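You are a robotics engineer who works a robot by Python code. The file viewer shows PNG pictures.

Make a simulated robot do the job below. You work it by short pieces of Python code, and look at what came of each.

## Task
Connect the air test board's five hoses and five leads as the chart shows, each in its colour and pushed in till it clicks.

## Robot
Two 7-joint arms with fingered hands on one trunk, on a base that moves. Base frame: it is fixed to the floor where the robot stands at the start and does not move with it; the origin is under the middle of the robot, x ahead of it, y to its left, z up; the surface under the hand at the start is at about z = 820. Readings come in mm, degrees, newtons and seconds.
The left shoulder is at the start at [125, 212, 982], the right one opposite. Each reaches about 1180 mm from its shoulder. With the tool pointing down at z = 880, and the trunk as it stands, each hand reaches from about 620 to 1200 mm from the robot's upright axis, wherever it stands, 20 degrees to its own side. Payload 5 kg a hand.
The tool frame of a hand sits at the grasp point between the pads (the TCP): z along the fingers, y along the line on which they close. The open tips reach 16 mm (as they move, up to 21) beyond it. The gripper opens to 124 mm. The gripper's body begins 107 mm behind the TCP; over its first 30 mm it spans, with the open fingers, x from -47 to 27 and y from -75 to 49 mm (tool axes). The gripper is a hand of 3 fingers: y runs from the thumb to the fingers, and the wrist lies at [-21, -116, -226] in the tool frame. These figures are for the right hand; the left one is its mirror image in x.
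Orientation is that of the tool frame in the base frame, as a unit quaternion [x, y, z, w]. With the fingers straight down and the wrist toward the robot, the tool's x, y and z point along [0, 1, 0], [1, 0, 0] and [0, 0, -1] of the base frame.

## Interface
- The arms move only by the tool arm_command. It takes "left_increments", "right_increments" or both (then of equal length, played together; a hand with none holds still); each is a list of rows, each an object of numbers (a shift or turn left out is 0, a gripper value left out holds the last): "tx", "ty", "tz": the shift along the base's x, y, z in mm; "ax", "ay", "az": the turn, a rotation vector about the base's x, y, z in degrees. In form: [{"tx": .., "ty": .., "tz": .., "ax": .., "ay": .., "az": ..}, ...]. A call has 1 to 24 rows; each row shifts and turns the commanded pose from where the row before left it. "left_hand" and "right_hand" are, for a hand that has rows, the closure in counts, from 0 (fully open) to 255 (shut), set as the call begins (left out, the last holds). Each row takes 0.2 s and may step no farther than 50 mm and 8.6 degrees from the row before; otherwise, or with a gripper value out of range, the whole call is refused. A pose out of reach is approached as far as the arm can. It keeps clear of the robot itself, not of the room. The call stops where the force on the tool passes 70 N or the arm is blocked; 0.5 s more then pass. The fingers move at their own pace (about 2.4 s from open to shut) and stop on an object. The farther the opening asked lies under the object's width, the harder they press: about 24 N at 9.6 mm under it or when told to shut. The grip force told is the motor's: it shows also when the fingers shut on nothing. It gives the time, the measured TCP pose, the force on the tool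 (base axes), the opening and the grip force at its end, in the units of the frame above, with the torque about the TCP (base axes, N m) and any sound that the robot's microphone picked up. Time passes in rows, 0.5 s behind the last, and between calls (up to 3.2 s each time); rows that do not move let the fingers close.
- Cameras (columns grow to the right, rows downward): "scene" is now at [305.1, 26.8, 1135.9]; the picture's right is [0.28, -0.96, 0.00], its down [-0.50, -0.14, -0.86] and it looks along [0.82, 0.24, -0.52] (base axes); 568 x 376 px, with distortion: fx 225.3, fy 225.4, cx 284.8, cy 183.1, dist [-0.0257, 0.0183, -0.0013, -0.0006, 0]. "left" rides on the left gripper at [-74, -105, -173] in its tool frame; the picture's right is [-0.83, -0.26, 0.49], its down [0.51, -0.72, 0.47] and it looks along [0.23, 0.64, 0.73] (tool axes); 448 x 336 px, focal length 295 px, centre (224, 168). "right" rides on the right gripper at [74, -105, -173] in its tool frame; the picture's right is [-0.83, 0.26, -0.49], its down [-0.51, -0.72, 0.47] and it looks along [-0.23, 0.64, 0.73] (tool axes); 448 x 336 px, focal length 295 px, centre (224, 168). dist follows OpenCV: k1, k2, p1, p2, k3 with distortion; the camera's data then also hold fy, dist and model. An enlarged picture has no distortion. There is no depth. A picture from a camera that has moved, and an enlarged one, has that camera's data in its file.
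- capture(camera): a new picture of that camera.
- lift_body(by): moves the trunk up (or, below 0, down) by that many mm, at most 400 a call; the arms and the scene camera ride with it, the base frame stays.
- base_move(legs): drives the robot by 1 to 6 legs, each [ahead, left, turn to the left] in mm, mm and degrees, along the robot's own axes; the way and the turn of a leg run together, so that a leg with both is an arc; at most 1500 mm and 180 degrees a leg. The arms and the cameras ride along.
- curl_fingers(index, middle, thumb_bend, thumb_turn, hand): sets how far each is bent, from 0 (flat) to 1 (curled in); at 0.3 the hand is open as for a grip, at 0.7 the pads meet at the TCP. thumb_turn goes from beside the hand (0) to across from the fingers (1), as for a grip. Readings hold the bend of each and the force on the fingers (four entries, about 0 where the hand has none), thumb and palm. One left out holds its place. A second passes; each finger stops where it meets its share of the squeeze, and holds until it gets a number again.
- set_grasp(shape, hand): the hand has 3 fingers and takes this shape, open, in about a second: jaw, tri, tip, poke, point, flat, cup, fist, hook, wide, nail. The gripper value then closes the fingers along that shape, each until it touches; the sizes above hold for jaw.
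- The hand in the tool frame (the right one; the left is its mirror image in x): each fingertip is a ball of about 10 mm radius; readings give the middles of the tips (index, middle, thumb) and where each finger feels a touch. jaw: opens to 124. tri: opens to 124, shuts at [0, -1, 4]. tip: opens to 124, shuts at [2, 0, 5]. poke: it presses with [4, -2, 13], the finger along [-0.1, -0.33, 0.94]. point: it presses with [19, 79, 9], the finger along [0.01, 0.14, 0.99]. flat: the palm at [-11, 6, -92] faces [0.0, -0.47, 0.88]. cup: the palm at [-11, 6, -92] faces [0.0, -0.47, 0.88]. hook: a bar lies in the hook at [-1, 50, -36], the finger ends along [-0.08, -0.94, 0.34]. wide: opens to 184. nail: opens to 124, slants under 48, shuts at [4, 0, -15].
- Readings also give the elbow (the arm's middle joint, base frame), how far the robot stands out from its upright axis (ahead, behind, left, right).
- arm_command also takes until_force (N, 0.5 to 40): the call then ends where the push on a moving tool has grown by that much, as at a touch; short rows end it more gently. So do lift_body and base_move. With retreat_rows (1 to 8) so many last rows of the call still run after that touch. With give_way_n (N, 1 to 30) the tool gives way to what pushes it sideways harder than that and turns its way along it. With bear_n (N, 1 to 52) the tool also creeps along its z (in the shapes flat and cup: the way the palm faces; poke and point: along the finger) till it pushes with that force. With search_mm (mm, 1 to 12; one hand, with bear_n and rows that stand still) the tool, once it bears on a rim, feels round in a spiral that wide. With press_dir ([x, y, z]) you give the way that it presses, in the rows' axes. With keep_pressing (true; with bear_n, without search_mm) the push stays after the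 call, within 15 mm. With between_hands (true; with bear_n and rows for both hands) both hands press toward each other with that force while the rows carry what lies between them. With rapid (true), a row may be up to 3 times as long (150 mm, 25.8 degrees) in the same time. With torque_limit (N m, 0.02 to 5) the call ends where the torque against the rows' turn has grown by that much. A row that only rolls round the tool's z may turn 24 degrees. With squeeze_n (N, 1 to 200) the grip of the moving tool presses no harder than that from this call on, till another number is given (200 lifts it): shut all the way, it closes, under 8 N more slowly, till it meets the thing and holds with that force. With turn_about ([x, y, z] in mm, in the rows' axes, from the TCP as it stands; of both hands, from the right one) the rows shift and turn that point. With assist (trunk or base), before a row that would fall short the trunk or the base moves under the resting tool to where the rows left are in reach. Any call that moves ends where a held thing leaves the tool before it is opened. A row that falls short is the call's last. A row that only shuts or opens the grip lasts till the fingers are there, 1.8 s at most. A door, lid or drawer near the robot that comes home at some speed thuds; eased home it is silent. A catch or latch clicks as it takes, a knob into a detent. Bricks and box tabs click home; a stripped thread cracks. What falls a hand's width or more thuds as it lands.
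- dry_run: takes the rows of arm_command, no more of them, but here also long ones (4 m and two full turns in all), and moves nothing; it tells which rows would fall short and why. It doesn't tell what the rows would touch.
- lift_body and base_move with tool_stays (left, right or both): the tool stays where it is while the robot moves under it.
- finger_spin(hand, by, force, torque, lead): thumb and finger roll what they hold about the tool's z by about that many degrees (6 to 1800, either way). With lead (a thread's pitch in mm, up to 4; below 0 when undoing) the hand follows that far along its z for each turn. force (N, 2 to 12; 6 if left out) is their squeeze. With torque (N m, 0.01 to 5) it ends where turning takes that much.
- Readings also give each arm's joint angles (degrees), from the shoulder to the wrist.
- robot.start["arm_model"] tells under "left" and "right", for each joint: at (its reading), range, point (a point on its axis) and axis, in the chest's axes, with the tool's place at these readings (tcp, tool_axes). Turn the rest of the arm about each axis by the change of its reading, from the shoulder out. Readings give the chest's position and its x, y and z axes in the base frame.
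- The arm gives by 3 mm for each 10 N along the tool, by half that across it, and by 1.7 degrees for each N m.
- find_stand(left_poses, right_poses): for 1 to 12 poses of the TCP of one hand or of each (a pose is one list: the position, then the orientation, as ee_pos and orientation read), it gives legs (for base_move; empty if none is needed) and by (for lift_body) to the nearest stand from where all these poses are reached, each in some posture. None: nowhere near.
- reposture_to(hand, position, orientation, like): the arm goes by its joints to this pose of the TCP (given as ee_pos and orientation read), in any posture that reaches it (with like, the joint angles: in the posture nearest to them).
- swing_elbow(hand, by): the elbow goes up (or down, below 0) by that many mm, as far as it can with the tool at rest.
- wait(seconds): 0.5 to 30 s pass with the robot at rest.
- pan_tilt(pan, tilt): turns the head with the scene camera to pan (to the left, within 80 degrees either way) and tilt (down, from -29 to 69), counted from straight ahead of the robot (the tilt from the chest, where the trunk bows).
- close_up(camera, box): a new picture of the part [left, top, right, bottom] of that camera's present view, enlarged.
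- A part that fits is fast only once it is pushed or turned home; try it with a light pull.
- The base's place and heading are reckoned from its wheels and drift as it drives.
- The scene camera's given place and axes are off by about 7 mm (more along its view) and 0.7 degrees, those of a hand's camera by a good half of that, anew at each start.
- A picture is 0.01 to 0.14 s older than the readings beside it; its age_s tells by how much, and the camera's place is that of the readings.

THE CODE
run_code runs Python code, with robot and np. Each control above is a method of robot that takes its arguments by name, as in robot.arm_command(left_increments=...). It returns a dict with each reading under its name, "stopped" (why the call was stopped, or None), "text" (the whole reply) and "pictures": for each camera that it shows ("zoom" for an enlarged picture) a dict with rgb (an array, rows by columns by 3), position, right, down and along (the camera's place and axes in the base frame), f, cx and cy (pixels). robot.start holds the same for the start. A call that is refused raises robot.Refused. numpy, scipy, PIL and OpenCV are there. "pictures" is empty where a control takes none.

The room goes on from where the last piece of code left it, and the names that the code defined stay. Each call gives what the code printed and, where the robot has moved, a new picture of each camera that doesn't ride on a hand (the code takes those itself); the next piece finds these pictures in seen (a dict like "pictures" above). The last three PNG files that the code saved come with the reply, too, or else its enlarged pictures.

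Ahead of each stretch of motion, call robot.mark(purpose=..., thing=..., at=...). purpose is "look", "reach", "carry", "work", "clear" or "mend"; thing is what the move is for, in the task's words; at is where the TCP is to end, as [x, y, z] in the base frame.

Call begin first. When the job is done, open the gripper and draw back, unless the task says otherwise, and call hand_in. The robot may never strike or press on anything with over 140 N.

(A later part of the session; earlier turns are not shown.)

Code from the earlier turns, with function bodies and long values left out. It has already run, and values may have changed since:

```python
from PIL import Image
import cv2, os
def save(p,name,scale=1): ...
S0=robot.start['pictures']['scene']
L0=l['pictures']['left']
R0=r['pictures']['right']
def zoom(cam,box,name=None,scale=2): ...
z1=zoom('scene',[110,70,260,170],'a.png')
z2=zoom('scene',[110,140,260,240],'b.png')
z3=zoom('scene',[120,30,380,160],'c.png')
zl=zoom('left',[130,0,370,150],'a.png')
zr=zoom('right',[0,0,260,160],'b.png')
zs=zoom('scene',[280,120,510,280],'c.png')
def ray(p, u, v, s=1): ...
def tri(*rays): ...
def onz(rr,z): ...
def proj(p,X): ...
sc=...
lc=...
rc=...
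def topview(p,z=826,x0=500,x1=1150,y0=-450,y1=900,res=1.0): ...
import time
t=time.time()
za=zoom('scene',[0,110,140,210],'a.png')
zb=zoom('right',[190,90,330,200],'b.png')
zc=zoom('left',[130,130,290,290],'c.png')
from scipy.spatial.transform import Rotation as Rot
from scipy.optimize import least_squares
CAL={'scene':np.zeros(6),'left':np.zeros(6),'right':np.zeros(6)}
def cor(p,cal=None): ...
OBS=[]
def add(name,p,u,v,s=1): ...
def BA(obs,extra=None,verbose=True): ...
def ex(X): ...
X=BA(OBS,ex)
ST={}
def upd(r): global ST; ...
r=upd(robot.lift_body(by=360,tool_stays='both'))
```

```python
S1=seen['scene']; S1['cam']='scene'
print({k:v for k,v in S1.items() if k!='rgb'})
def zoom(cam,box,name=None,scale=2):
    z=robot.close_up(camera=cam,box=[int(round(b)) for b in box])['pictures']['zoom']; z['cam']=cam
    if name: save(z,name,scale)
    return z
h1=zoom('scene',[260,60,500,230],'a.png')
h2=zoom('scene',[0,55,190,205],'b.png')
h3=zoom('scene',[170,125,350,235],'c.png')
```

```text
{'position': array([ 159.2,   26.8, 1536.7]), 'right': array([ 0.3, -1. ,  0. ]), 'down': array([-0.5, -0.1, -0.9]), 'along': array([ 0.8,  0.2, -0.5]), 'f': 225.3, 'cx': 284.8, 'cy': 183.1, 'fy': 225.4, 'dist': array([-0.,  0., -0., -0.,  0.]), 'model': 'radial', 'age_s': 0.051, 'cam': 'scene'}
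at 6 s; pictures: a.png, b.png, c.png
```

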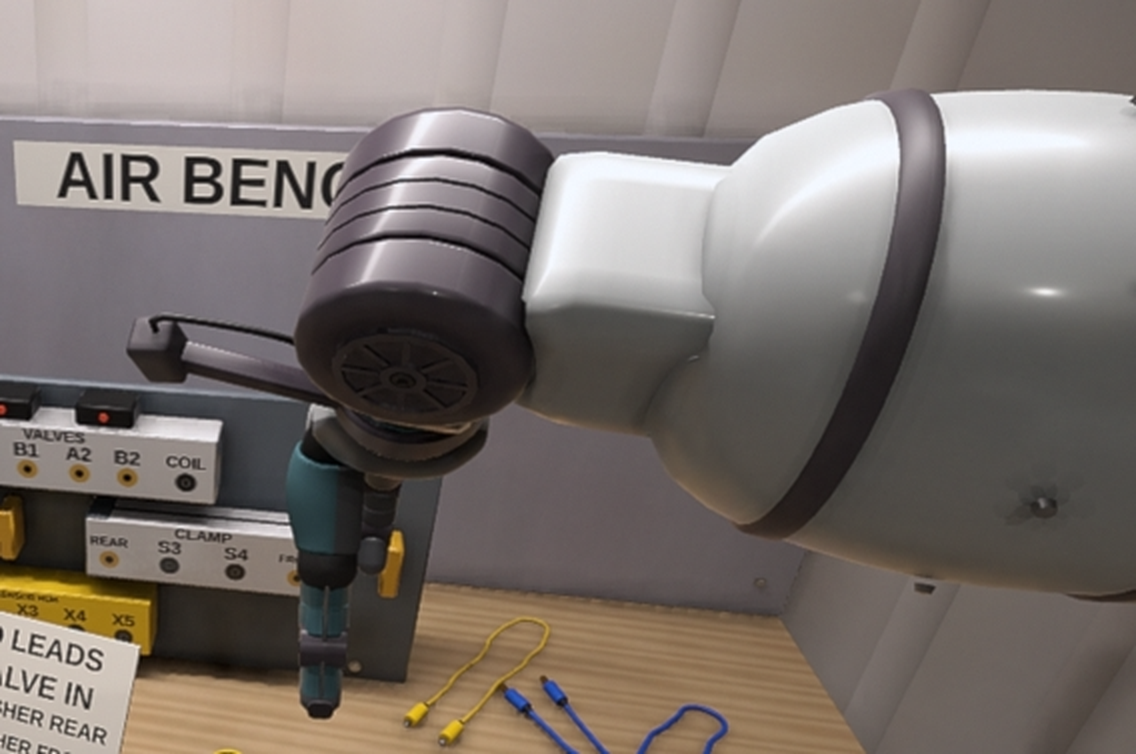

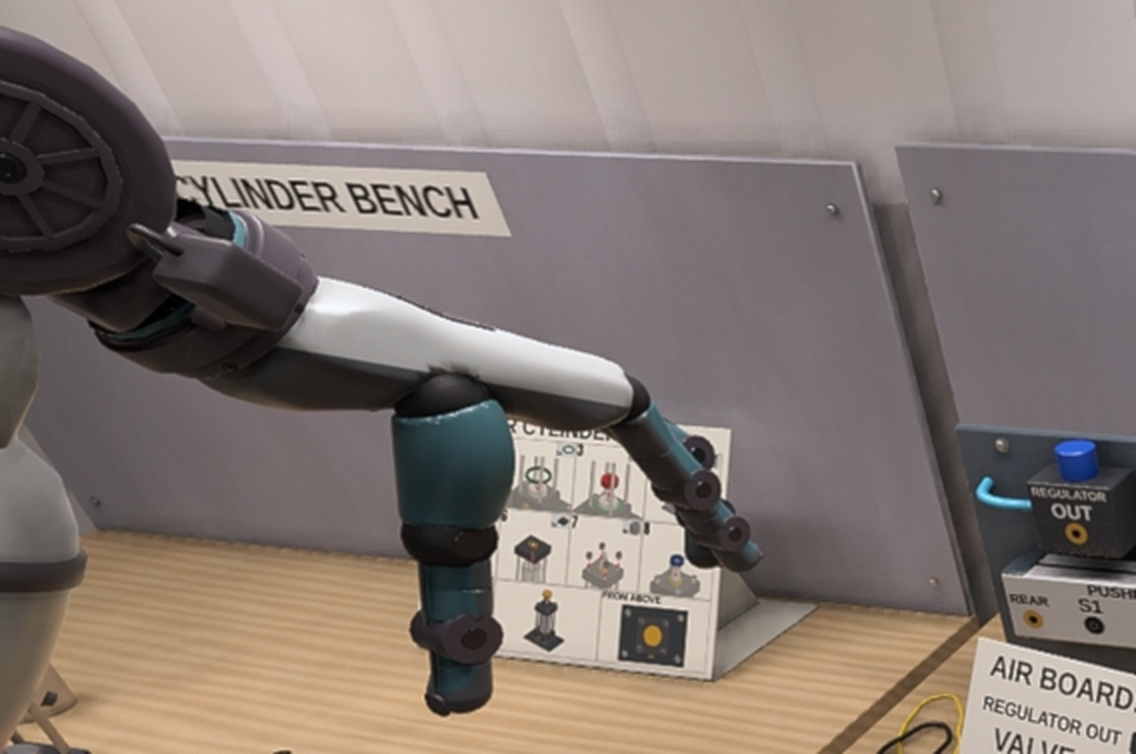

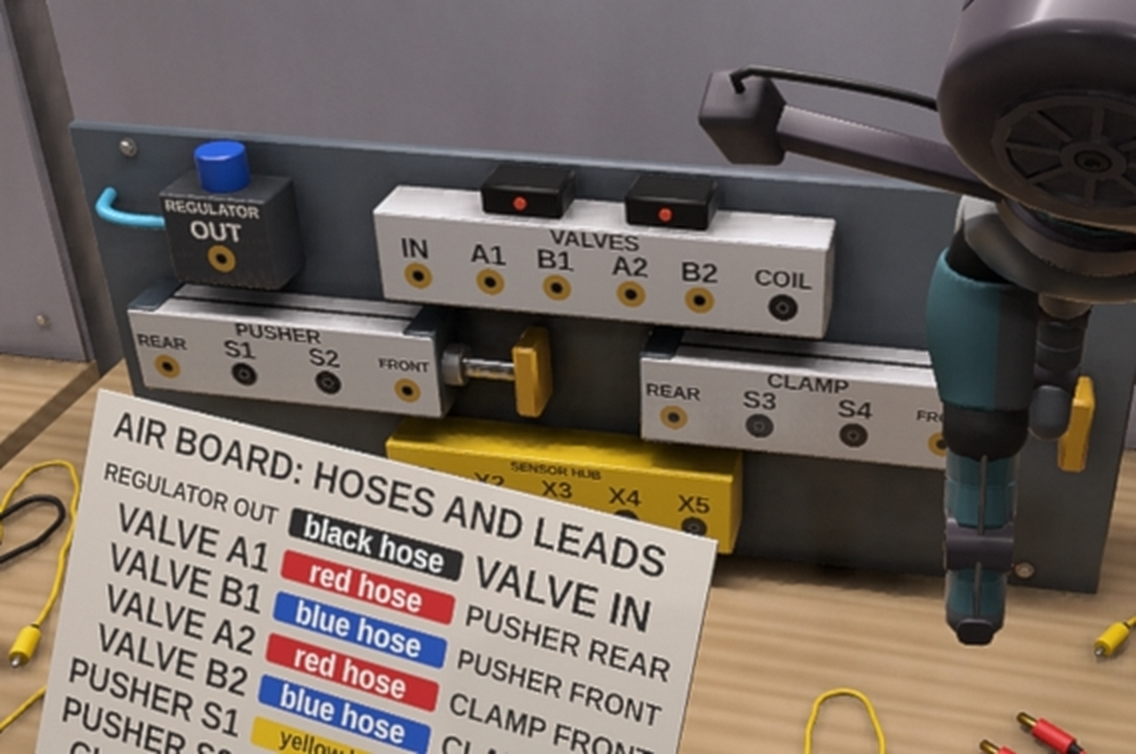

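```python
sc2={'OUT':(221,258),'IN':(418,275),'A1':(490,282),'B1':(556,288),'A2':(630,294),'B2':(699,300),'COIL':(783,307),'PR':(167,366),'S1':(244,374),'S2':(328,382),'PF':(407,390),'CR':(673,417),'S3':(759,426),'S4':(853,435),
 'cTL':(100,390),'cTR':(717,540),'bBR':(1097,592),'bscrew':(1024,570),'y2a':(1098,656)}
for k,(u,v) in sc2.items(): add(k,h3,u,v,2)
add('y2a',h1,406,725,2);add('y2b',h1,444,743,2)
def ex(X):
    r=[]
    for g in (['OUT','IN','A1','B1','A2','B2','COIL'],['S1','S2','PF','CR','S3','S4','CF'],['X2','X3','X4','X5']):
        zz=np.array([X[k][2] for k in g]); r+=list((zz-zz.mean())/0.5)
    r+=[(X[k][2]-827)/3 for k in ('y1a','y1b','g1','g2','r1a','r1b','r2a','r2b','y2a','y2b')]
    r+=[(X[k][2]-821)/3 for k in ('bBR','cBL','cBR')]
    return np.array(r)
X=BA(OBS,ex)
pn=[k for k in X if k[0].isupper()]
P=np.array([X[k] for k in pn]); a,b=np.polyfit(P[:,1],P[:,0],1); yaw=np.arctan(-a); print(np.degrees(yaw))
NW=np.array([np.cos(yaw),np.sin(yaw),0]); NU=np.array([-np.sin(yaw),np.cos(yaw),0]); W0=np.mean(P@NW)
def onw(rr,w): o,d=rr; return o+d*(w-o@NW)/(d@NW)
X['PR']=onw(ray(cor(h3),167,366,2),W0); X['X1']=onw(ray(cor(zr),6,87,2),W0); X['bTL']=onw(ray(cor(h3),72,124,2),X['bTR']@NW)
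for k,v in X.items(): print(k,v,'w,u',round(v@NW,1),round(v@NU,1))
AM=robot.start['arm_model']
def fk_chest(side,q):
    m=AM[side]; R=np.eye(3); t=np.zeros(3); pts=[];axs=[]
    for i in range(7):
        p=np.array(m['point'][i]); a=np.array(m['axis'][i]); a=a/np.linalg.norm(a)
        pts.append(R@p+t); axs.append(R@a)
        th=np.radians(q[i]-m['at'][i]); K=np.array([[0,-a[2],a[1]],[a[2],0,-a[0]],[-a[1],a[0],0]])
        Ri=np.eye(3)+np.sin(th)*K+(1-np.cos(th))*K@K
        t=R@(p-Ri@p)+t; R=R@Ri
    return R@np.array(m['tcp'])+t, R@np.array(m['tool_axes']).T, np.array(pts), np.array(axs)
def chest(): return np.array(ST['chest position']), np.array(ST['chest axes']).T
def fk(side,q,ch=None):
    c,C=ch or chest(); p,R,pts,axs=fk_chest(side,q)
    return C@p+c, C@R, pts@C.T+c, axs@C.T
for s in ('left','right'):
    p,R,pts,_=fk(s,ST[s+'_joint angles']); print(p,ST[s+'_ee_pos'],pts[3],ST[s+'_elbow'],pts[5]); print(np.round(R,2).tolist())
```

```text
{'scene': [6.9, -3.15, 0.84, 0.22, 0.79, 0.11], 'left': [1.91, 0.42, 3.85, 0.03, 0.03, 0.01], 'right': [-2.16, -0.52, -7.64, 0.19, -0.18, 0.38]}
rms 0.44402548159945043
4.993207674373672
OUT [ 992.3  637.4 1080.4] w,u 1044.0 548.6
IN [1005.8  482.5 1080.4] w,u 1044.0 393.1
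A1 [1010.9  428.  1080.3] w,u 1044.3 338.4
B1 [1014.9  378.2 1080.4] w,u 1044.0 288.4
A2 [1020.2  323.2 1080.3] w,u 1044.4 233.2
B2 [1023.6  272.7 1080.5] w,u 1043.4 182.6
COIL [1029.5  213.1 1080.4] w,u 1044.1 122.7
CR [1022.7  293.   980.4] w,u 1044.3 202.9
S3 [1028.4  228.4  980.6] w,u 1044.4 138.0
S4 [1034.   158.8  980.7] w,u 1043.9 68.2
CF [1039.1   93.9  980.7] w,u 1043.3 3.1
X5 [1024.   278.3  880.7] w,u 1044.3 188.1
X4 [1019.   333.   880.7] w,u 1044.1 243.1
X3 [1014.5  387.5  880.8] w,u 1044.4 297.7
X2 [1009.7  442.3  880.7] w,u 1044.4 352.7
PF [1003.7  502.5  980.6] w,u 1043.6 413.2
S2 [998.2 566.9 980.6] w,u 1043.8 477.9
S1 [992.1 636.6 980.6] w,u 1043.8 547.9
cTR [ 747.5  182.  1084.8] w,u 760.5 116.3
cTL [ 798.2  600.4 1084. ] w,u 847.4 528.6
cBL [649.4 617.2 823. ] w,u 700.6 558.3
cBR [603.  201.8 818.7] w,u 618.2 148.6
bBR [1104.1  -34.6  821. ] w,u 1096.9 -130.6
bscrew [1094.9   23.5  838.6] w,u 1092.8 -71.9
bTR [1112.7  -34.4 1155.3] w,u 1105.4 -131.1
bscrewT [1090.5   24.2 1143.7] w,u 1088.4 -70.8
y1a [652.2  93.6 826.1] w,u 657.9 36.4
y1b [662.6  52.5 824.9] w,u 664.6 -5.3
g1 [680.7  23.9 827.1] w,u 680.2 -35.4
g2 [641.1  21.3 826.4] w,u 640.6 -34.6
r1a [738.9  25.5 827.5] w,u 738.3 -38.9
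r1b [778.7  14.5 828.1] w,u 777.0 -53.3
r2a [903.7  33.7 827.7] w,u 903.2 -45.1
r2b [940.2  11.5 826.8] w,u 937.7 -70.4
y2a [1020.7  -38.5  828.4] w,u 1013.5 -127.2
y2b [1002.6  -76.7  827.7] w,u 992.1 -163.7
loop [639.7 682.7 821.6] w,u 696.7 624.5
PR [986.6 702.3 980.1] w,u 1044.0 613.7
X1 [1004.7  495.8  880.2] w,u 1044.0 406.5
bTL [1041.1  784.1 1153.3] w,u 1105.4 690.5
[ 517.6  561.9 1267.7] [517.9, 561.5, 1267.1] [ 112.   644.6 1163.8] [111.3, 643.9, 1164.4] [ 401.8  583.2 1493.2]
[[-0.0, 1.0, -0.0], [1.0, 0.0, -0.0], [-0.0, -0.0, -1.0]]
[ 640.    36.2 1218.3] [640.1, 36.3, 1218.2] [ 453.7 -421.8 1421.5] [454.9, -422.0, 1419.6] [ 524.4   15.  1444. ]
[[0.0, 1.0, -0.0], [1.0, -0.0, 0.0], [0.0, -0.0, -1.0]]
at 6 s; pictures: none, as the robot has not moved
```

```python
from PIL import ImageDraw
def cap(cam):
    p=robot.capture(camera=cam)['pictures'][cam]; p['cam']=cam; return p
def zoom_at(cam,Xc,half_mm,base=None,name=None,scale=2):
    base=base or cap(cam); q=cor(base); uv=proj(q,Xc)[0]
    dist=np.linalg.norm(np.array(Xc)-q['position']); dep=(np.array(Xc)-q['position'])@q['along']
    H,W=base['rgb'].shape[:2]
    hw=max(half_mm*base['f']/dep,W/12); hh=hw*H/W
    u=np.clip(uv[0],hw,W-hw); v=np.clip(uv[1],hh,H-hh)
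    return zoom(cam,[u-hw,v-hh,u+hw,v+hh],name,scale)
def rect(pics,o,ex_,ey_,nx,ny):
    # image pixel (i,j) -> o + j*ex_ + i*ey_
    J,I=np.meshgrid(np.arange(nx),np.arange(ny)); P=o+J.reshape(-1,1)*ex_+I.reshape(-1,1)*ey_
    out=np.zeros((ny,nx,3),np.uint8)
    for p in pics:
        q=cor(p); uv=proj(q,P).astype(np.float32); H,W=p['rgb'].shape[:2]
        ok=((P-q['position'])@q['along']>10)&(uv[:,0]>1)&(uv[:,0]<W-2)&(uv[:,1]>1)&(uv[:,1]<H-2)
        im=cv2.remap(p['rgb'],uv[:,0].reshape(ny,nx),uv[:,1].reshape(ny,nx),cv2.INTER_CUBIC)
        m=ok.reshape(ny,nx); out[m]=im[m]
    return out
def top(pics,x0,x1,y0,y1,name,z=827.5,res=0.6,step=50,marks=()):
    nx=int((y1-y0)/res); ny=int((x1-x0)/res)
    im=Image.fromarray(rect(pics,np.array([x1,y1,z],float),np.array([0,-res,0]),np.array([-res,0,0]),nx,ny)); d=ImageDraw.Draw(im)
    for x in np.arange(np.ceil(x0/step)*step,x1,step):
        d.text((2,(x1-x)/res-5),'%d'%x,fill=(255,255,255))
        for y in np.arange(np.ceil(y0/step)*step,y1,step):
            j,i=(y1-y)/res,(x1-x)/res; d.line([j-3,i,j+3,i],fill=(0,255,255)); d.line([j,i-3,j,i+3],fill=(0,255,255))
    for y in np.arange(np.ceil(y0/step)*step,y1,step): d.text(((y1-y)/res-10,2),'%d'%y,fill=(255,255,255))
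    for m in marks:
        j,i=(y1-m[1])/res,(x1-m[0])/res; d.ellipse([j-2,i-2,j+2,i+2],outline=(255,0,255))
    im.save(name); return im
t1=zoom('scene',[280,195,430,265]); t2=zoom('scene',[280,245,430,320]); t3=zoom('scene',[115,175,215,245])
top([S1,t1,t2],550,1300,-400,250,'a.png',res=0.7); top([S1,t3],550,1150,550,1050,'b.png',res=0.7)
```

```text
at 6 s; pictures: a.png, b.png
```

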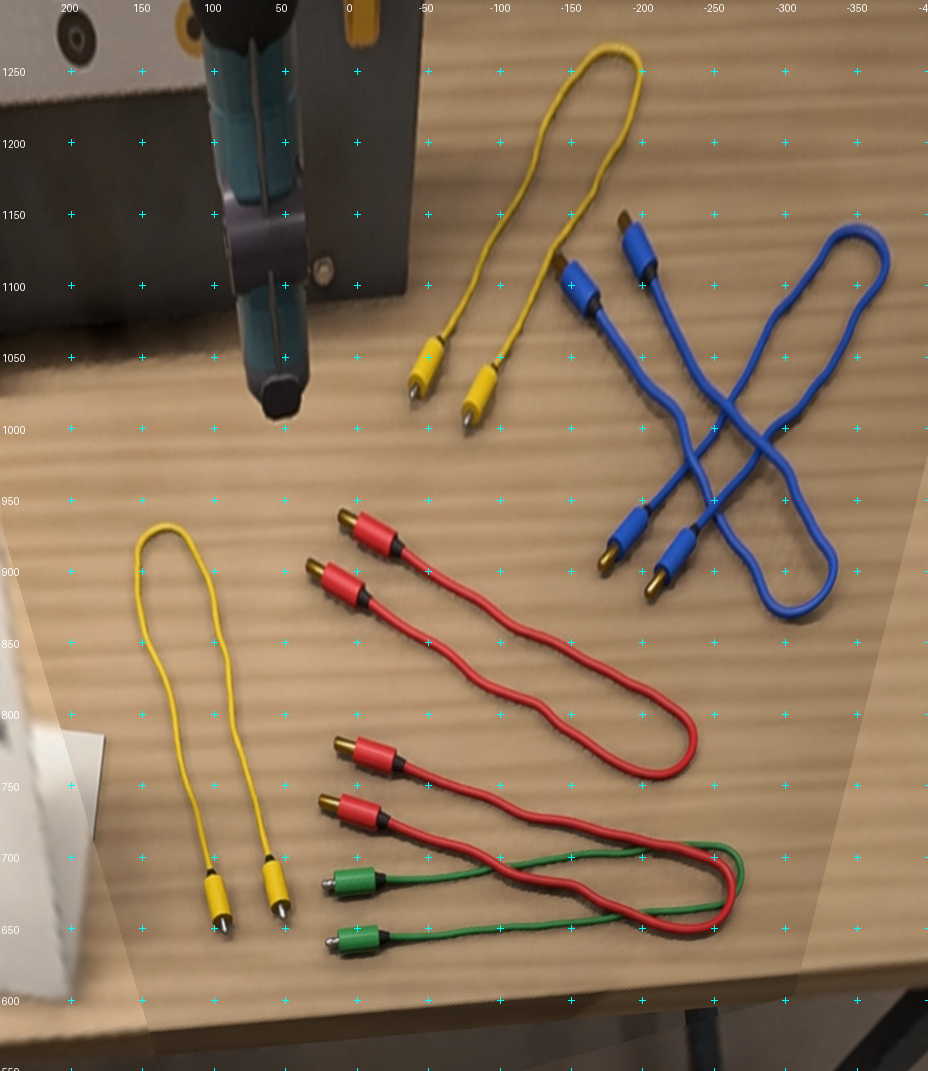

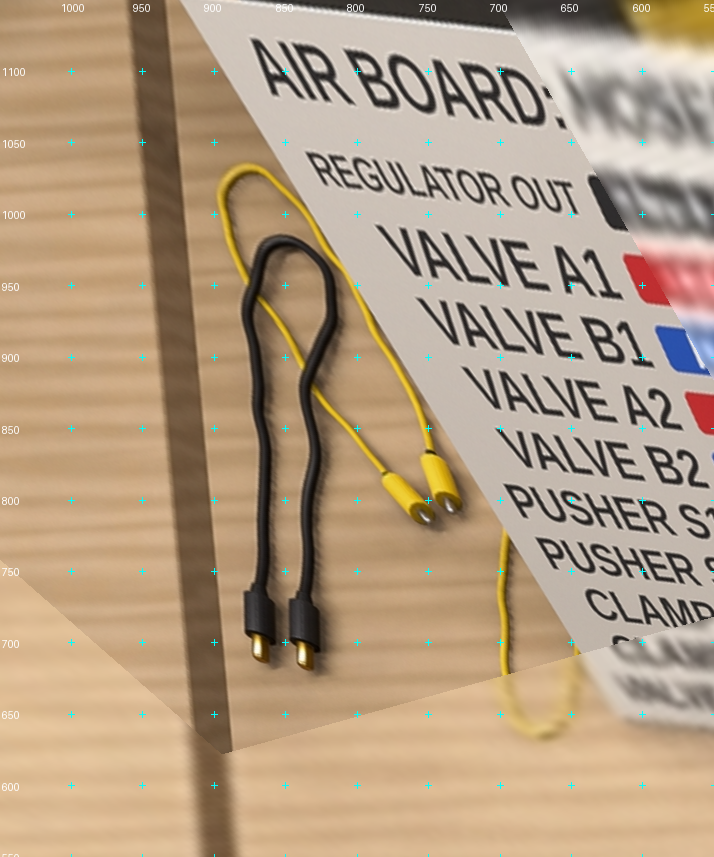

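```python
np.set_printoptions(precision=2,suppress=True)
for s in ('left','right'):
    p,R,pts,axs=fk_chest(s,np.zeros(7)); print(s,p); print(R); print(np.c_[pts,axs])
d=robot.dry_run(right_increments=[{'tx':100,'ty':0,'tz':-200,'az':90}])
print(d)
print(robot.find_stand(right_poses=[[1040,-47,830,0.707,0.707,0,0]]))
import inspect
print([m for m in dir(robot) if not m.startswith('_')])
```

```text
left [  -23.09   190.42 -1169.83]
[[-0.   0.8 -0.6]
 [ 1.   0.  -0. ]
 [ 0.  -0.6 -0.8]]
[[  20.    127.9     0.      0.     -1.      0.  ]
 [  20.    211.7     0.      1.      0.      0.  ]
 [  19.99  211.62 -143.56    0.      0.      1.  ]
 [  55.96  211.63 -478.47    0.     -1.      0.  ]
 [  20.12  211.68 -619.76   -0.      0.      1.  ]
 [  20.11  211.7  -920.02    0.     -1.      0.  ]
 [  20.18  211.72 -975.03    0.     -0.      1.  ]]
right [  -23.04  -190.29 -1169.82]
[[ 0.   0.8 -0.6]
 [ 1.   0.   0. ]
 [ 0.  -0.6 -0.8]]
[[  20.   -128.      0.      0.     -1.      0.  ]
 [  20.   -211.7     0.     -1.      0.      0.  ]
 [  20.01 -211.76 -143.55   -0.      0.     -1.  ]
 [  55.97 -211.72 -478.41    0.     -1.     -0.  ]
 [  20.11 -211.7  -619.65   -0.      0.     -1.  ]
 [  20.14 -211.69 -919.99    0.     -1.     -0.  ]
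 [  20.17 -211.67 -975.02    0.      0.     -1.  ]]
{'stopped': None, 'text': 'every row is in reach\nright fingertips at the last pose, as now bent (base frame): [[731.0, 108.0, 1015.0], [756.0, 109.0, 1014.0], [740.0, -35.0, 1017.0]]', 'every row is in reach': '', 'right fingertips at the last pose, as now bent (base frame)': [[731.0, 108.0, 1015.0], [756.0, 109.0, 1014.0], [740.0, -35.0, 1017.0]], 'pictures': {}}
{'stopped': None, 'text': 'legs: [[150.0, 0.0, 0.0]]\nby: -100.0', 'legs': [[150.0, 0.0, 0.0]], 'by': -100.0, 'pictures': {}}
['Refused', 'start']
at 6 s; pictures: scene
```

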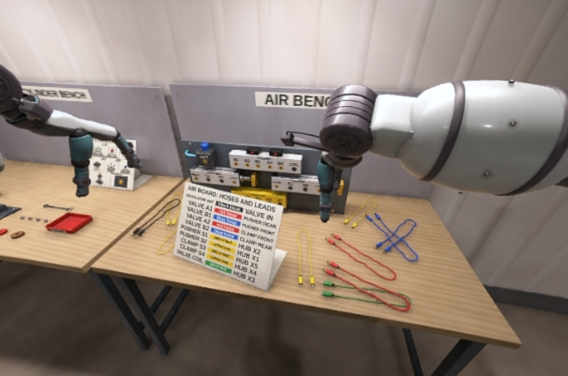

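```python
src='''
SG={'left':1,'right':-1}
RT0=np.array([[0,.8,-.6],[1,0,0],[0,-.6,-.8]])
RT0=fk_chest('right',np.zeros(7))[1]; U_,_,V_=np.linalg.svd(RT0); RT0=U_@V_
LIM={s:np.array(AM[s]['range']) for s in SG}
EV=np.array([35.97,0,-478.45]); FV=np.array([-35.85,0,-441.55])
def Ry(a): c,s=np.cos(a),np.sin(a); return np.array([[c,0,s],[0,1,0],[-s,0,c]])
def Rz(a): c,s=np.cos(a),np.sin(a); return np.array([[c,-s,0],[s,c,0],[0,0,1]])
def Rx(a): c,s=np.cos(a),np.sin(a); return np.array([[1,0,0],[0,c,-s],[0,s,c]])
def unit(v): v=np.array(v,float); return v/np.linalg.norm(v)
def mir(side,v): v=np.array(v,float); return v*np.array([-1,1,1]) if side=='left' else v
WR=np.array([-21.4,-116,-225.6])
_q4=np.radians(np.linspace(2,144,400)); _d4=np.array([np.linalg.norm(EV+Ry(-a)@FV) for a in _q4]); _i4=_d4.argmax()
def ik_all(side,p,R,ch=None,n=72):
    c,C=ch or chest(); s=SG[side]
    pc=C.T@(np.array(p)-c); Rc=C.T@R; S=np.array([20,211.7*s,0]); W=pc+Rc@mir(side,WR)-S; d=np.linalg.norm(W)
    if d>_d4[_i4]-1 or d<_d4[-1]: return None
    q4=np.interp(-d,-_d4[_i4:],_q4[_i4:]); w0=EV+Ry(-q4)@FV
    a=unit(w0); B0=np.c_[a,[0,1,0],np.cross(a,[0,1,0])]
    wv=W/d; e1=unit(np.cross(wv,[0,0,1.01])); e2=np.cross(wv,e1); ph=np.linspace(0,2*np.pi,n,endpoint=False)
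    yv=np.outer(np.cos(ph),e1)+np.outer(np.sin(ph),e2)
    B=np.stack([np.tile(wv,(n,1)),yv,np.cross(wv,yv)],2); Rs=B@B0.T
    Rw=np.transpose(Rs@Ry(-q4),(0,2,1))@(Rc@RT0.T)
    out=[];el=[]
    b=np.arcsin(np.clip(-Rs[:,1,2],-1,1)); a1=np.arctan2(Rs[:,0,2],Rs[:,2,2]); c3=np.arctan2(Rs[:,1,0],Rs[:,1,1])
    be=np.arccos(np.clip(Rw[:,2,2],-1,1)); al=np.arctan2(Rw[:,1,2],Rw[:,0,2]); ga=np.arctan2(Rw[:,2,1],-Rw[:,2,0])
    for f1 in (0,1):
        A,Bb,Cc=(a1,b,c3) if f1==0 else (a1+np.pi,np.pi-b,c3+np.pi)
        for f2 in (0,1):
            a_,b_,g_=(al,be,ga) if f2==0 else (al+np.pi,-be,ga+np.pi)
            q=np.degrees(np.c_[-A,s*Bb,s*Cc,np.full(n,q4),s*a_,-b_,s*g_]); q=(q+180)%360-180
            out.append(q); el.append((Rs@EV+S)@C.T+c)
    q=np.vstack(out); el=np.vstack(el); m=np.minimum(q-LIM[side][:,0],LIM[side][:,1]-q).min(1); ok=m>0
    if not ok.any(): return None
    return q[ok],el[ok],m[ok]
HANDS=np.array([[-21,-83,-182,38],[-20,-55,-145,22],[5,-55,-145,22],[-20,-20,-122,18],[14,-20,-122,18],[-20,15,-98,17],[14,15,-98,17],[-20,45,-76,15],[12,45,-76,15],
 [5,-28,-100,22],[2,-42,-65,17],[1,-36,-32,12],[9,46,-38,12],[-16,46,-38,12],[76,-111,-180,20],[45,-100,-180,12],[-21,-116,-226,55]],float)
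FORE=np.array([[50,45],[110,60],[150,70],[220,73],[300,72],[370,70],[443,68]],float)
def dbox(P,lo,hi):
    d=np.maximum(np.array(lo)-P,P-np.array(hi)); return np.linalg.norm(np.maximum(d,0),axis=-1)+np.minimum(d.max(-1),0)
def obst(P,plugs=()):
    Q=np.stack([P@NW-W0,P@NU-U0,P[...,2]-Z0],-1); D={}
    D['table']=P[...,2]-ZT
    D['board']=np.min([dbox(Q,*b) for b in BOXES],0)
    Qc=(P-CH_O)@CH_R; D['chart']=dbox(Qc,[0,0,-3],CH_S)
    if len(plugs): D['plugs']=np.min([dbox(Q,[-45,PU[k][0]-7,PU[k][1]-7],[0,PU[k][0]+7,PU[k][1]+7]) for k in plugs],0)
    return D
def hand_clear(side,p,R,plugs=()):
    P=p+mir(side,HANDS[:,:3])@R.T; D=obst(P,plugs); return {k:(round(float((v-HANDS[:,3]).min())),int((v-HANDS[:,3]).argmin())) for k,v in D.items()}
def arm_clear(side,p,R,el):
    w=p+R@mir(side,WR); dv=(el-w)/443; P=w+dv[:,None,:]*FORE[None,:,0,None]
    return np.min([(v-FORE[:,1]).min(1) for v in obst(P).values()],0)
def grip_R(side,a,t,roll=0,sgn=1):
    # a: plug direction; t: tilt (deg) of the fingers toward the tip; roll>0 takes the wrist up and over to the arm's own side
    a=unit(a); up=unit(np.array([0,0,1.])-a*a[2]); t=np.radians(t)
    z=a*np.sin(t)-up*np.cos(t); x=(a*np.cos(t)+up*np.sin(t))*(1 if side=='right' else -1)*sgn
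    R=np.c_[x,np.cross(z,x),z]
    return Rot.from_rotvec(a*np.radians(roll)*(1 if side=='right' else -1)).as_matrix()@R
def hd(h): return np.array([np.cos(np.radians(h)),np.sin(np.radians(h)),0])
'''
exec(src)
PU={'OUT':(548,1080),'IN':(393,1080),'A1':(338,1080),'B1':(288,1080),'A2':(233,1080),'B2':(183,1080),'COIL':(123,1080),'PR':(613,980),'S1':(548,980),'S2':(478,980),'PF':(413,980),'CR':(203,980),'S3':(138,980),'S4':(68,980),'CF':(3,980),'X1':(408,880),'X2':(353,880),'X3':(298,880),'X4':(243,880),'X5':(188,880)}
U0=0;Z0=0;ZT=820
BOXES=[([50,-132,820],[65,692,1156]),([0,90,1058],[50,425,1112]),([0,508,1055],[50,590,1150]),([0,-20,958],[50,226,1008]),([0,390,958],[50,636,1008]),([0,160,858],[50,436,908]),([8,-85,950],[45,-20,1012]),([8,325,950],[45,390,1012]),([8,180,1112],[50,345,1135])]
def setchart(BR,BL,TR,TL):
    global CH_O,CH_R,CH_S
    e1=unit(BL-BR+TL-TR); e2=TR-BR+TL-BL; e2=unit(e2-e1*(e2@e1)); CH_O=BR; CH_R=np.c_[e1,e2,np.cross(e1,e2)]; CH_S=[np.linalg.norm(TL-TR),np.linalg.norm(TR-BR),3]
setchart(X['cBR'],X['cBL'],X['cTR'],X['cTL']); print(CH_S)
def port(k): return NW*W0+NU*(PU[k][0]+U0)+np.array([0,0,PU[k][1]+Z0])
for s in SG:
    R=Rot.from_quat(ST[s+'_orientation']).as_matrix(); q,el,m=ik_all(s,np.array(ST[s+'_ee_pos']),R,n=720)
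    i=np.abs(q-ST[s+'_joint angles']).max(1).argmin(); print(q[i],el[i])
CH0=(np.array(ST['chest position'])-[2.4,-1,0],np.array(ST['chest axes']).T)
def stand(x,y,h=0): Rb=Rz(np.radians(h)); return (Rb@CH0[0]+[x,y,0],Rb@CH0[1])
def best(side,p,R,ch):
    o=ik_all(side,p,R,ch)
    if o is None: return None
    q,el,m=o; c=arm_clear(side,p,R,el); sc_=np.minimum(c,m*3); i=sc_.argmax()
    return round(c[i]),round(m[i]),q[i].round(),el[i].round()
for side,k,ch in (('left','X1',stand(280,350)),('left','X2',stand(280,350)),('right','X3',stand(280,150)),('right','X4',stand(280,150))):
    for t in (28,35,42):
        for roll in (0,35,70):
            R=grip_R(side,NW,t,roll); h0=hand_clear(side,port(k)-NW*18,R); p=port(k)-NW*42; h1_=hand_clear(side,p,R)
            print(side,k,t,roll,'board',h0['board'],'chart',h1_['chart'],'tab',h0['table'],best(side,p,R,ch))
```

```text
[np.float64(421.45516714744525), np.float64(303.4332858489372), 3]
[  28.82   62.79   26.93  116.46   68.33 -103.51   12.53] [ 113.02  644.17 1163.36]
[112.68  30.22 -88.61 115.36  62.97 -88.86  85.12] [ 453.61 -421.92 1422.12]
left X1 28 0 board (15, 14) chart (20, 16) tab (74, 13) (20, 9, array([ 112.,   15., -138.,  101.,   66.,  -83., -161.]), array([ 773.,  662., 1391.]))
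left X1 28 35 board (16, 14) chart (-4, 16) tab (43, 13) (17, 7, array([ 116.,   31., -140.,  109.,   56.,  -51., -153.]), array([ 723.,  790., 1413.]))
left X1 28 70 board (16, 14) chart (-15, 16) tab (14, 13) (9, 37, array([  78.,   56.,  -96.,  107., -124.,   34.,    2.]), array([ 571.,  940., 1223.]))
left X1 35 0 board (24, 11) chart (5, 16) tab (70, 13) (0, 0, array([ 115.,    9., -147.,  103.,   65.,  -79., -150.]), array([ 778.,  614., 1416.]))
left X1 35 35 board (26, 11) chart (-27, 16) tab (40, 13) (-1, 3, array([ 117.,   27., -144.,  111.,   48.,  -52., -138.]), array([ 736.,  762., 1424.]))
left X1 35 70 board (27, 11) chart (-34, 16) tab (12, 13) (-8, 11, array([  77.,   56.,  -97.,  110.,   41.,  -36., -161.]), array([ 571.,  938., 1217.]))
left X1 42 0 board (27, 11) chart (-3, 16) tab (66, 13) (-19, 4, array([ 111.,   11., -143.,  104.,   57.,  -86., -144.]), array([ 779.,  633., 1384.]))
left X1 42 35 board (29, 11) chart (-41, 16) tab (36, 13) (-20, 3, array([ 115.,   26., -144.,  112.,   41.,  -58., -128.]), array([ 742.,  753., 1410.]))
left X1 42 70 board (29, 11) chart (-45, 16) tab (11, 13) (-21, 21, array([  70.,   55.,  -89.,  112.,   31.,  -43., -151.]), array([ 558.,  934., 1184.]))
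left X2 28 0 board (15, 14) chart (31, 16) tab (74, 13) (27, 10, array([ 110.,   10., -136.,   97.,   69.,  -85., -162.]), array([ 781.,  617., 1383.]))
left X2 28 35 board (15, 14) chart (7, 16) tab (43, 13) (23, 10, array([ 114.,   26., -137.,  107.,   58.,  -53., -151.]), array([ 744.,  748., 1406.]))
left X2 28 70 board (17, 14) chart (-11, 16) tab (14, 13) (-25, 1, array([ -65.,  146.,   32.,  107.,   11.,  -16., -102.]), array([ 713.,  811., 1403.]))
left X2 35 0 board (21, 12) chart (15, 16) tab (70, 13) (9, 6, array([ 111.,    6., -141.,   99.,   66.,  -84., -152.]), array([ 783.,  592., 1391.]))
left X2 35 35 board (20, 12) chart (-16, 16) tab (40, 13) (5, 6, array([ 115.,   22., -141.,  109.,   51.,  -55., -137.]), array([ 754.,  719., 1417.]))
left X2 35 70 board (22, 12) chart (-25, 16) tab (12, 13) (-44, 4, array([ 111.,   36., -143.,  110.,   13.,  -26., -103.]), array([ 707.,  824., 1379.]))
left X2 42 0 board (25, 12) chart (7, 16) tab (66, 13) (-10, 2, array([ 112.,    3., -145.,  100.,   64.,  -84., -143.]), array([ 783.,  564., 1394.]))
left X2 42 35 board (25, 12) chart (-31, 16) tab (36, 13) (-13, 2, array([ 116.,   17., -145.,  110.,   46.,  -57., -123.]), array([ 764.,  685., 1423.]))
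left X2 42 70 board (26, 12) chart (-35, 16) tab (11, 13) (-39, 7, array([ 25.,  26., -27., 111.,  26., -69., 165.]), array([428., 755., 930.]))
right X3 28 0 board (15, 14) chart (-4, 16) tab (74, 13) (0, 2, array([ 102.,  -21., -130.,   65., -103.,   89.,    5.]), array([ 741.,  136., 1320.]))
right X3 28 35 board (15, 14) chart (23, 16) tab (43, 13) (42, 15, array([ 109.,   -6., -130.,   84.,   74.,  -55., -157.]), array([ 778.,   20., 1376.]))
right X3 28 70 board (16, 14) chart (49, 16) tab (14, 13) (43, 16, array([ 105.,    7., -131.,   91.,   45.,  -22., -129.]), array([ 784.,  -91., 1343.]))
right X3 35 0 board (21, 12) chart (-16, 16) tab (70, 13) (-21, 2, array([ 102.,  -21., -131.,   67.,   72.,  -90., -167.]), array([ 741.,  137., 1314.]))
right X3 35 35 board (20, 12) chart (-3, 16) tab (40, 13) (19, 6, array([ 115.,  -15., -141.,   86.,   75.,  -48., -142.]), array([ 759.,   81., 1419.]))
right X3 35 70 board (22, 12) chart (28, 16) tab (12, 13) (26, 8, array([ 110.,    1., -139.,   93.,   29.,  -25., -100.]), array([ 784.,  -42., 1378.]))
right X3 42 0 board (25, 12) chart (-24, 16) tab (66, 13) (-43, 1, array([ 100.,  -22., -132.,   69.,   66.,  -92., -161.]), array([ 739.,  139., 1304.]))
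right X3 42 35 board (25, 12) chart (-23, 16) tab (36, 13) (-5, 3, array([ 116.,  -19., -144.,   86.,   71.,  -50., -130.]), array([ 747.,  112., 1423.]))
right X3 42 70 board (26, 12) chart (11, 16) tab (11, 13) (7, 8, array([ 109.,   -1., -139.,   94.,   27.,  -33.,  -92.]), array([ 784.,  -27., 1372.]))
right X4 28 0 board (15, 14) chart (7, 16) tab (74, 13) (13, 6, array([ 107.,  -17., -134.,   73., -101.,   85.,    9.]), array([ 756.,  103., 1351.]))
right X4 28 35 board (15, 14) chart (34, 16) tab (43, 13) (52, 19, array([ 108.,    1., -128.,   89., -111.,   57.,   22.]), array([ 785.,  -43., 1367.]))
right X4 28 70 board (16, 14) chart (60, 16) tab (14, 13) (65, 23, array([ 101.,   17., -124.,   94.,   49.,  -26., -143.]), array([ 771., -169., 1308.]))
right X4 35 0 board (21, 12) chart (-7, 16) tab (70, 13) (-9, 7, array([ 103.,  -15., -131.,   75.,   69.,  -89., -165.]), array([ 760.,   91., 1328.]))
right X4 35 35 board (20, 12) chart (8, 16) tab (40, 13) (28, 12, array([ 112.,   -4., -135.,   91.,   66.,  -54., -143.]), array([ 779.,    1., 1398.]))
right X4 35 70 board (22, 12) chart (38, 16) tab (12, 13) (41, 27, array([  97.,   17., -120.,   96.,   38.,  -34., -132.]), array([ 766., -175., 1281.]))
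right X4 42 0 board (25, 12) chart (-14, 16) tab (66, 13) (-26, 1, array([ 109.,  -22., -142.,   77.,   75.,  -82., -154.]), array([ 741.,  140., 1363.]))
right X4 42 35 board (25, 12) chart (-13, 16) tab (36, 13) (4, 2, array([ 118.,  -14., -145.,   92.,   65.,  -49., -127.]), array([ 759.,   73., 1435.]))
right X4 42 70 board (26, 12) chart (20, 16) tab (11, 13) (20, 24, array([  74.,   22.,  -92.,   98.,   30.,  -53., -148.]), array([ 704., -208., 1128.]))
at 6 s; pictures: none, as the robot has not moved
```

```python
def evalport(side,k,ch,sgn,t,plugs=(),rolls=range(-30,91,15)):
    res=[]
    for roll in rolls:
        R=grip_R(side,NW,t,roll,sgn); g=R@mir(side,[2,0,5])
        h0=hand_clear(side,port(k)-NW*16-g,R,plugs); p=port(k)-NW*34-g; h1_=hand_clear(side,p,R,plugs)
        b=best(side,p,R,ch)
        if b is None: continue
        hc=min(min(v[0] for v in h0.values()),min(v[0] for v in h1_.values()))
        res.append((min(hc,b[0],b[1]*3),roll,h0['board'][0],h1_['chart'][0],b))
    return sorted(res,key=lambda r:-r[0])[:2]
ch=stand(300,300)
for side,k in (('left','X1'),('left','X2'),('right','X3'),('right','X5'),('left','S2'),('left','S1'),('right','PF'),('right','PR'),('right','CF'),('right','A1')):
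    for sgn,t in ((1,28),(1,33),(-1,18),(-1,26)):
        print(side,k,sgn,t,evalport(side,k,ch,sgn,t)[:1])
R1=cap('right')
g1=zoom_at('right',[700,10,827],60,R1); g2=zoom_at('right',[760,0,827],60,R1)
top([g1,g2],620,800,-70,70,'a.png',res=0.18,step=10)
```

```text
left X1 1 28 [(18, 0, 18, 23, (23, 9, array([ 110.,   23., -137.,  106.,   60.,  -86., -163.]), array([ 775.,  676., 1381.])))]
left X1 1 33 [(9, 0, 25, 10, (9, 6, array([ 112.,   20., -141.,  107.,   58.,  -85., -155.]), array([ 782.,  654., 1393.])))]
left X1 -1 18 [(10, 0, 10, 34, (56, 19, array([ 108.,   50., -128.,  101.,  114.,  -17.,  -64.]), array([ 653.,  863., 1358.])))]
left X1 -1 26 [(17, 15, 17, 39, (47, 18, array([ 105.,   55., -129.,  101.,   16.,   11.,   28.]), array([ 620.,  890., 1335.])))]
left X2 1 28 [(21, -15, 21, 53, (21, 10, array([ 107.,    9., -137.,   96., -113.,   98.,   15.]), array([ 802.,  565., 1359.])))]
left X2 1 33 [(19, 0, 24, 21, (19, 8, array([ 111.,   14., -139.,  104.,   62.,  -86., -155.]), array([ 794.,  608., 1386.])))]
left X2 -1 18 [(11, 15, 11, 53, (38, 14, array([ 108.,   47., -133.,   98.,   12.,   14.,   44.]), array([ 672.,  844., 1354.])))]
left X2 -1 26 [(18, 15, 18, 27, (18, 7, array([ 111.,   46., -140.,  102., -112.,  -13.,  165.]), array([ 677.,  838., 1373.])))]
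right X3 1 28 [(18, 30, 18, 24, (47, 16, array([ 110.,    9., -130.,  100.,   64.,  -61., -156.]), array([ 801.,   39., 1385.])))]
right X3 1 33 [(21, 60, 22, 26, (36, 12, array([ 109.,   19., -135.,  105.,   39.,  -33., -128.]), array([ 786.,  -43., 1375.])))]
right X3 -1 18 [(13, 60, 13, 189, (63, 22, array([  87.,   27., -125.,   74.,   53.,   58.,   13.]), array([ 741., -102., 1207.])))]
right X3 -1 26 [(19, 45, 19, 152, (103, 57, array([ 63.,  36., -80.,  87.,  -8.,  25.,  43.]), array([ 637., -167., 1092.])))]
right X5 1 28 [(22, 60, 22, 67, (77, 29, array([  98.,   40., -118.,  106., -125.,   36.,   11.]), array([ 710., -193., 1299.])))]
right X5 1 33 [(30, 45, 30, 37, (48, 19, array([ 106.,   30., -128.,  108.,   47.,  -50., -153.]), array([ 753., -128., 1350.])))]
right X5 -1 18 [(6, 0, 6, 112, (86, 49, array([ 58.,  33., -55.,  95.,  72., -61., -57.]), array([ 631., -148., 1068.])))]
right X5 -1 26 [(16, 15, 16, 133, (118, 47, array([ 54.,  40., -57.,  97.,  87., -41., -70.]), array([ 594., -194., 1073.])))]
left S2 1 28 [(23, 90, 23, 78, (122, 37, array([ 34.,  66., -37., 107.,  98., -39., 135.]), array([ 428.,  941., 1162.])))]
left S2 1 33 [(26, 90, 26, 64, (116, 34, array([  88.,   74., -105.,  110.,  112.,  -15.,  136.]), array([ 484.,  962., 1298.])))]
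left S2 -1 18 [(14, 15, 14, 81, (108, 42, array([ 73.,  67., -74., 101., 122., -40., -80.]), array([ 519.,  939., 1251.])))]
left S2 -1 26 [(19, 15, 19, 71, (118, 39, array([ 41.,  60., -33., 105.,  99., -48., -74.]), array([ 471.,  915., 1135.])))]
left S1 1 28 [(23, 90, 23, 140, (136, 41, array([ 16.,  46.,   1., 103.,  88., -67., 128.]), array([ 378.,  859., 1024.])))]
left S1 1 33 [(26, 90, 26, 128, (132, 38, array([ 14.,  46.,   2., 106.,  84., -63., 134.]), array([ 365.,  856., 1020.])))]
left S1 -1 18 [(10, 75, 10, 138, (95, 32, array([  76.,   60., -106.,   70.,   38.,   83.,   34.]), array([ 558.,  911., 1220.])))]
left S1 -1 26 [(14, 0, 14, 82, (127, 38, array([ 33.,  47., -10., 106.,  77., -75., -72.]), array([ 467.,  861., 1054.])))]
right PF 1 28 [(26, 30, 26, 66, (96, 30, array([  99.,    7., -103.,   96., -119.,   85.,   14.]), array([ 803.,   63., 1309.])))]
right PF 1 33 [(30, 45, 30, 52, (92, 30, array([ 110.,    9., -117.,  102., -118.,   62.,   32.]), array([ 802.,   45., 1387.])))]
right PF -1 18 [(10, 0, 10, 72, (97, 34, array([ 108.,   16., -113.,   93.,   89.,  -27.,  -22.]), array([ 795.,   -8., 1373.])))]
right PF -1 26 [(18, 15, 18, 43, (102, 35, array([ 102.,   23., -112.,   99.,   57.,  -12.,    1.]), array([ 779.,  -65., 1329.])))]
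right PR 1 28 [(19, 75, 20, 19, (52, 18, array([ 110.,   -5., -124.,   89.,   53.,  -27., -125.]), array([ 798.,  164., 1386.])))]
right PR 1 33 [(22, 45, 22, 41, (45, 14, array([  87.,   -9.,  -93.,   80., -131.,   82.,   19.]), array([ 773.,  200., 1221.])))]
right PR -1 18 [(19, -15, 19, 60, (86, 12, array([ 91., -11., -89.,  66.,  70., -62., -24.]), array([ 777.,  219., 1253.])))]
right PR -1 26 [(22, -15, 22, 35, (82, 13, array([ 90., -10., -90.,  72.,  60., -60., -21.]), array([ 778.,  205., 1244.])))]
right CF 1 28 [(26, 30, 26, 147, (176, 31, array([ 108.,   51., -114.,  113., -122.,   68.,   -8.]), array([ 651., -263., 1362.])))]
right CF 1 33 [(30, 45, 30, 162, (195, 31, array([ 101.,   58., -108.,  113., -122.,   55.,   -6.]), array([ 607., -299., 1331.])))]
right CF -1 18 [(22, 30, 22, 223, (158, 58, array([ 59.,  54., -53.,  86., -48.,  57.,  84.]), array([ 561., -279., 1154.])))]
right CF -1 26 [(27, 30, 27, 213, (183, 53, array([ 79.,  61., -85.,  91., -22.,  40.,  63.]), array([ 566., -312., 1244.])))]
right A1 1 28 [(22, -15, 22, 101, (138, 10, array([ 125.,  -13., -128.,   88.,  -93.,  102.,    3.]), array([ 762.,  224., 1497.])))]
right A1 1 33 [(25, -15, 25, 86, (125, 10, array([ 124.,  -13., -128.,   90.,  -97.,  102.,    8.]), array([ 763.,  223., 1495.])))]
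right A1 -1 18 [(14, 15, 14, 133, (147, 43, array([ 103.,   33., -100.,  101.,  105.,  -27.,  -42.]), array([ 747., -140., 1345.])))]
right A1 -1 26 [(19, 15, 19, 106, (162, 39, array([ 107.,   33., -106.,  105.,   86.,  -18.,  -26.]), array([ 744., -145., 1369.])))]
at 6 s; pictures: a.png
```

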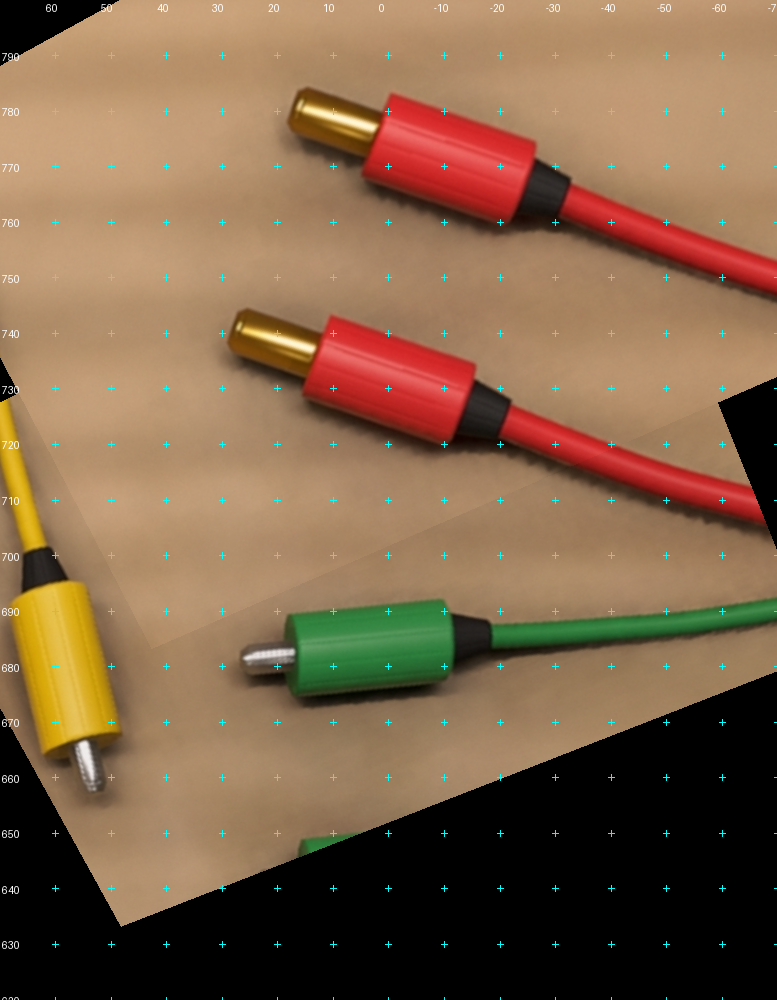

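```python
top([L0,zc],600,1000,620,900,'a.png',res=0.4,step=20)
PL={'y1a':('right',676,98,192),'y1b':('right',680,57,192),'y2a':('right',1045,-48,152),'y2b':('right',1025,-87,152),'g1':('right',683,3,95),'g2':('right',643,1,95),
'r1a':('right',731,-2,72),'r1b':('right',771,-12,72),'r2a':('right',892,10,58),'r2b':('right',925,-13,58),'bAa':('right',1102,-155,33),'bAb':('right',1127,-197,25),'bBa':('right',928,-190,143),'bBb':('right',910,-222,146),
'y3a':('left',908,710,0),'y3b':('left',910,668,0),'y4a':('left',803,767,-140),'y4b':('left',815,741,-160),'ka':('left',717,868,180),'kb':('left',714,837,180)}
for st in ((300,300,0),(320,250,0)):
  ch=stand(*st); print(st)
  for k,(side,x,y,h) in PL.items():
    if k[-1]=='b' and k!='y3b': continue
    for sgn in ((1,-1) if side=='left' else (1,)):
        R=grip_R(side,hd(h),30,0,sgn); p=np.array([x,y,831])-R@mir(side,[2,0,5]); hc=hand_clear(side,p,R)
        print(k,sgn,hc['board'],hc['chart'],best(side,p,R,ch))
```

```text
(300, 300, 0)
y1a 1 (162, 16) (44, 8) (170, 38, array([  81.,   57., -104.,  106.,  119.,  -64.,  -60.]), array([ 591., -292., 1231.]))
y2a 1 (-12, 7) (416, 14) (127, 30, array([ 78.,  35., -81.,  32., 130., -82., -67.]), array([ 701., -154., 1178.]))
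g1 1 (314, 8) (205, 11) (186, 17, array([ 13.,  88., -51., 127.,  -2., -12., 105.]), array([ 348., -388., 1305.]))
g2 1 (353, 8) (200, 12) (184, 15, array([-47.,  80.,   9., 129.,  17., -12.,  79.]), array([ 278., -384., 1285.]))
r1a 1 (284, 8) (184, 14) (185, 14, array([  66.,   84., -106.,  130.,  -15.,  -35.,  135.]), array([ 385., -384., 1294.]))
r2a 1 (141, 8) (130, 14) (182, 26, array([  82.,   69., -112.,  118.,    2.,  -47.,  139.]), array([ 510., -345., 1264.]))
bAa 1 (73, 14) (309, 16) (169, 55, array([ 56.,  57., -64.,  86.,  21., -51., 117.]), array([ 535., -294., 1151.]))
bBa 1 (168, 7) (442, 8) (179, 45, array([  82.,   58., -102.,   54.,  -31.,   70.,  110.]), array([ 589., -296., 1241.]))
y3a 1 (97, 14) (-48, 16) (-12, 9, array([ 61.,  62., -82., 114.,  17., -92., 163.]), array([ 517.,  918., 1181.]))
y3a -1 (97, 5) (131, 6) (143, 46, array([ 15.,  48.,  -4.,  98.,  85., -65., -99.]), array([ 372.,  867., 1032.]))
y3b 1 (99, 14) (-42, 16) (-28, 16, array([ 25.,  43., -35., 114.,  -4., -99., 135.]), array([ 427.,  827., 1004.]))
y3b -1 (99, 5) (111, 4) (137, 43, array([ 16.,  47.,  -7., 101.,  81., -63., -94.]), array([ 379.,  859., 1025.]))
y4a 1 (120, 7) (179, 12) (181, 54, array([ 66.,  74., -85.,  82., -41.,  59., 118.]), array([ 458.,  963., 1255.]))
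y4a -1 (-4, 16) (152, 16) (56, 18, array([ 100.,   54., -125.,   84.,  -78.,   97.,  -33.]), array([ 629.,  881., 1313.]))
ka 1 (212, 16) (199, 8) (184, 31, array([  86.,   71., -111.,   73.,  -46.,   84.,   86.]), array([ 499.,  954., 1284.]))
ka -1 (96, 14) (96, 16) (125, 17, array([  98.,   69., -124.,  104.,   65.,  -98.,  123.]), array([ 522.,  948., 1314.]))
(320, 250, 0)
y1a 1 (162, 16) (44, 8) (175, 35, array([  81.,   53., -105.,  109.,  117.,  -60.,  -54.]), array([ 631., -325., 1224.]))
y2a 1 (-12, 7) (416, 14) (139, 45, array([ 83.,  39., -99.,  47., -37.,  70., 116.]), array([ 712., -237., 1212.]))
g1 1 (314, 8) (205, 11) (185, 13, array([ 51.,  85., -93., 131., -12., -20., 114.]), array([ 390., -435., 1292.]))
g2 1 (353, 8) (200, 12) (187, 10, array([  61.,   88., -108.,  134.,  -25.,  -21.,  125.]), array([ 377., -438., 1308.]))
r1a 1 (284, 8) (184, 14) (185, 10, array([  90.,   77., -135.,  134.,  -21.,  -46.,  144.]), array([ 467., -422., 1296.]))
r2a 1 (141, 8) (130, 14) (183, 22, array([  91.,   63., -124.,  122.,   -1.,  -54.,  148.]), array([ 580., -374., 1278.]))
bAa 1 (73, 14) (309, 16) (164, 52, array([ 51.,  54., -57.,  92.,  16., -58., 117.]), array([ 544., -333., 1122.]))
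bBa 1 (168, 7) (442, 8) (179, 51, array([ 78.,  61., -95.,  66., -38.,  64., 117.]), array([ 581., -363., 1237.]))
y3a 1 (97, 14) (-48, 16) (-12, 12, array([ 53.,  67., -74., 115.,  15., -88., 160.]), array([ 490.,  890., 1189.]))
y3a -1 (97, 5) (131, 6) (147, 48, array([  11.,   49.,    2.,   96.,   88.,  -67., -104.]), array([ 370.,  825., 1038.]))
y3b 1 (99, 14) (-42, 16) (-25, 20, array([ 24.,  53., -37., 116.,   2., -95., 141.]), array([ 432.,  830., 1056.]))
y3b -1 (99, 5) (111, 4) (133, 44, array([ 12.,  48.,  -1., 100.,  85., -65., -99.]), array([ 373.,  818., 1031.]))
y4a 1 (120, 7) (179, 12) (183, 52, array([ 73.,  76., -95.,  78., -35.,  61., 111.]), array([ 471.,  919., 1274.]))
y4a -1 (-4, 16) (152, 16) (56, 18, array([ 101.,   58., -126.,   84.,  -81.,   97.,  -37.]), array([ 622.,  853., 1317.]))
ka 1 (212, 16) (199, 8) (184, 28, array([  83.,   73., -108.,   69.,  133.,  -87.,  -98.]), array([ 503.,  910., 1281.]))
ka -1 (96, 14) (96, 16) (122, 19, array([  99.,   74., -125.,  103.,   62.,  -96.,  118.]), array([ 506.,  913., 1319.]))
at 6 s; pictures: a.png
```

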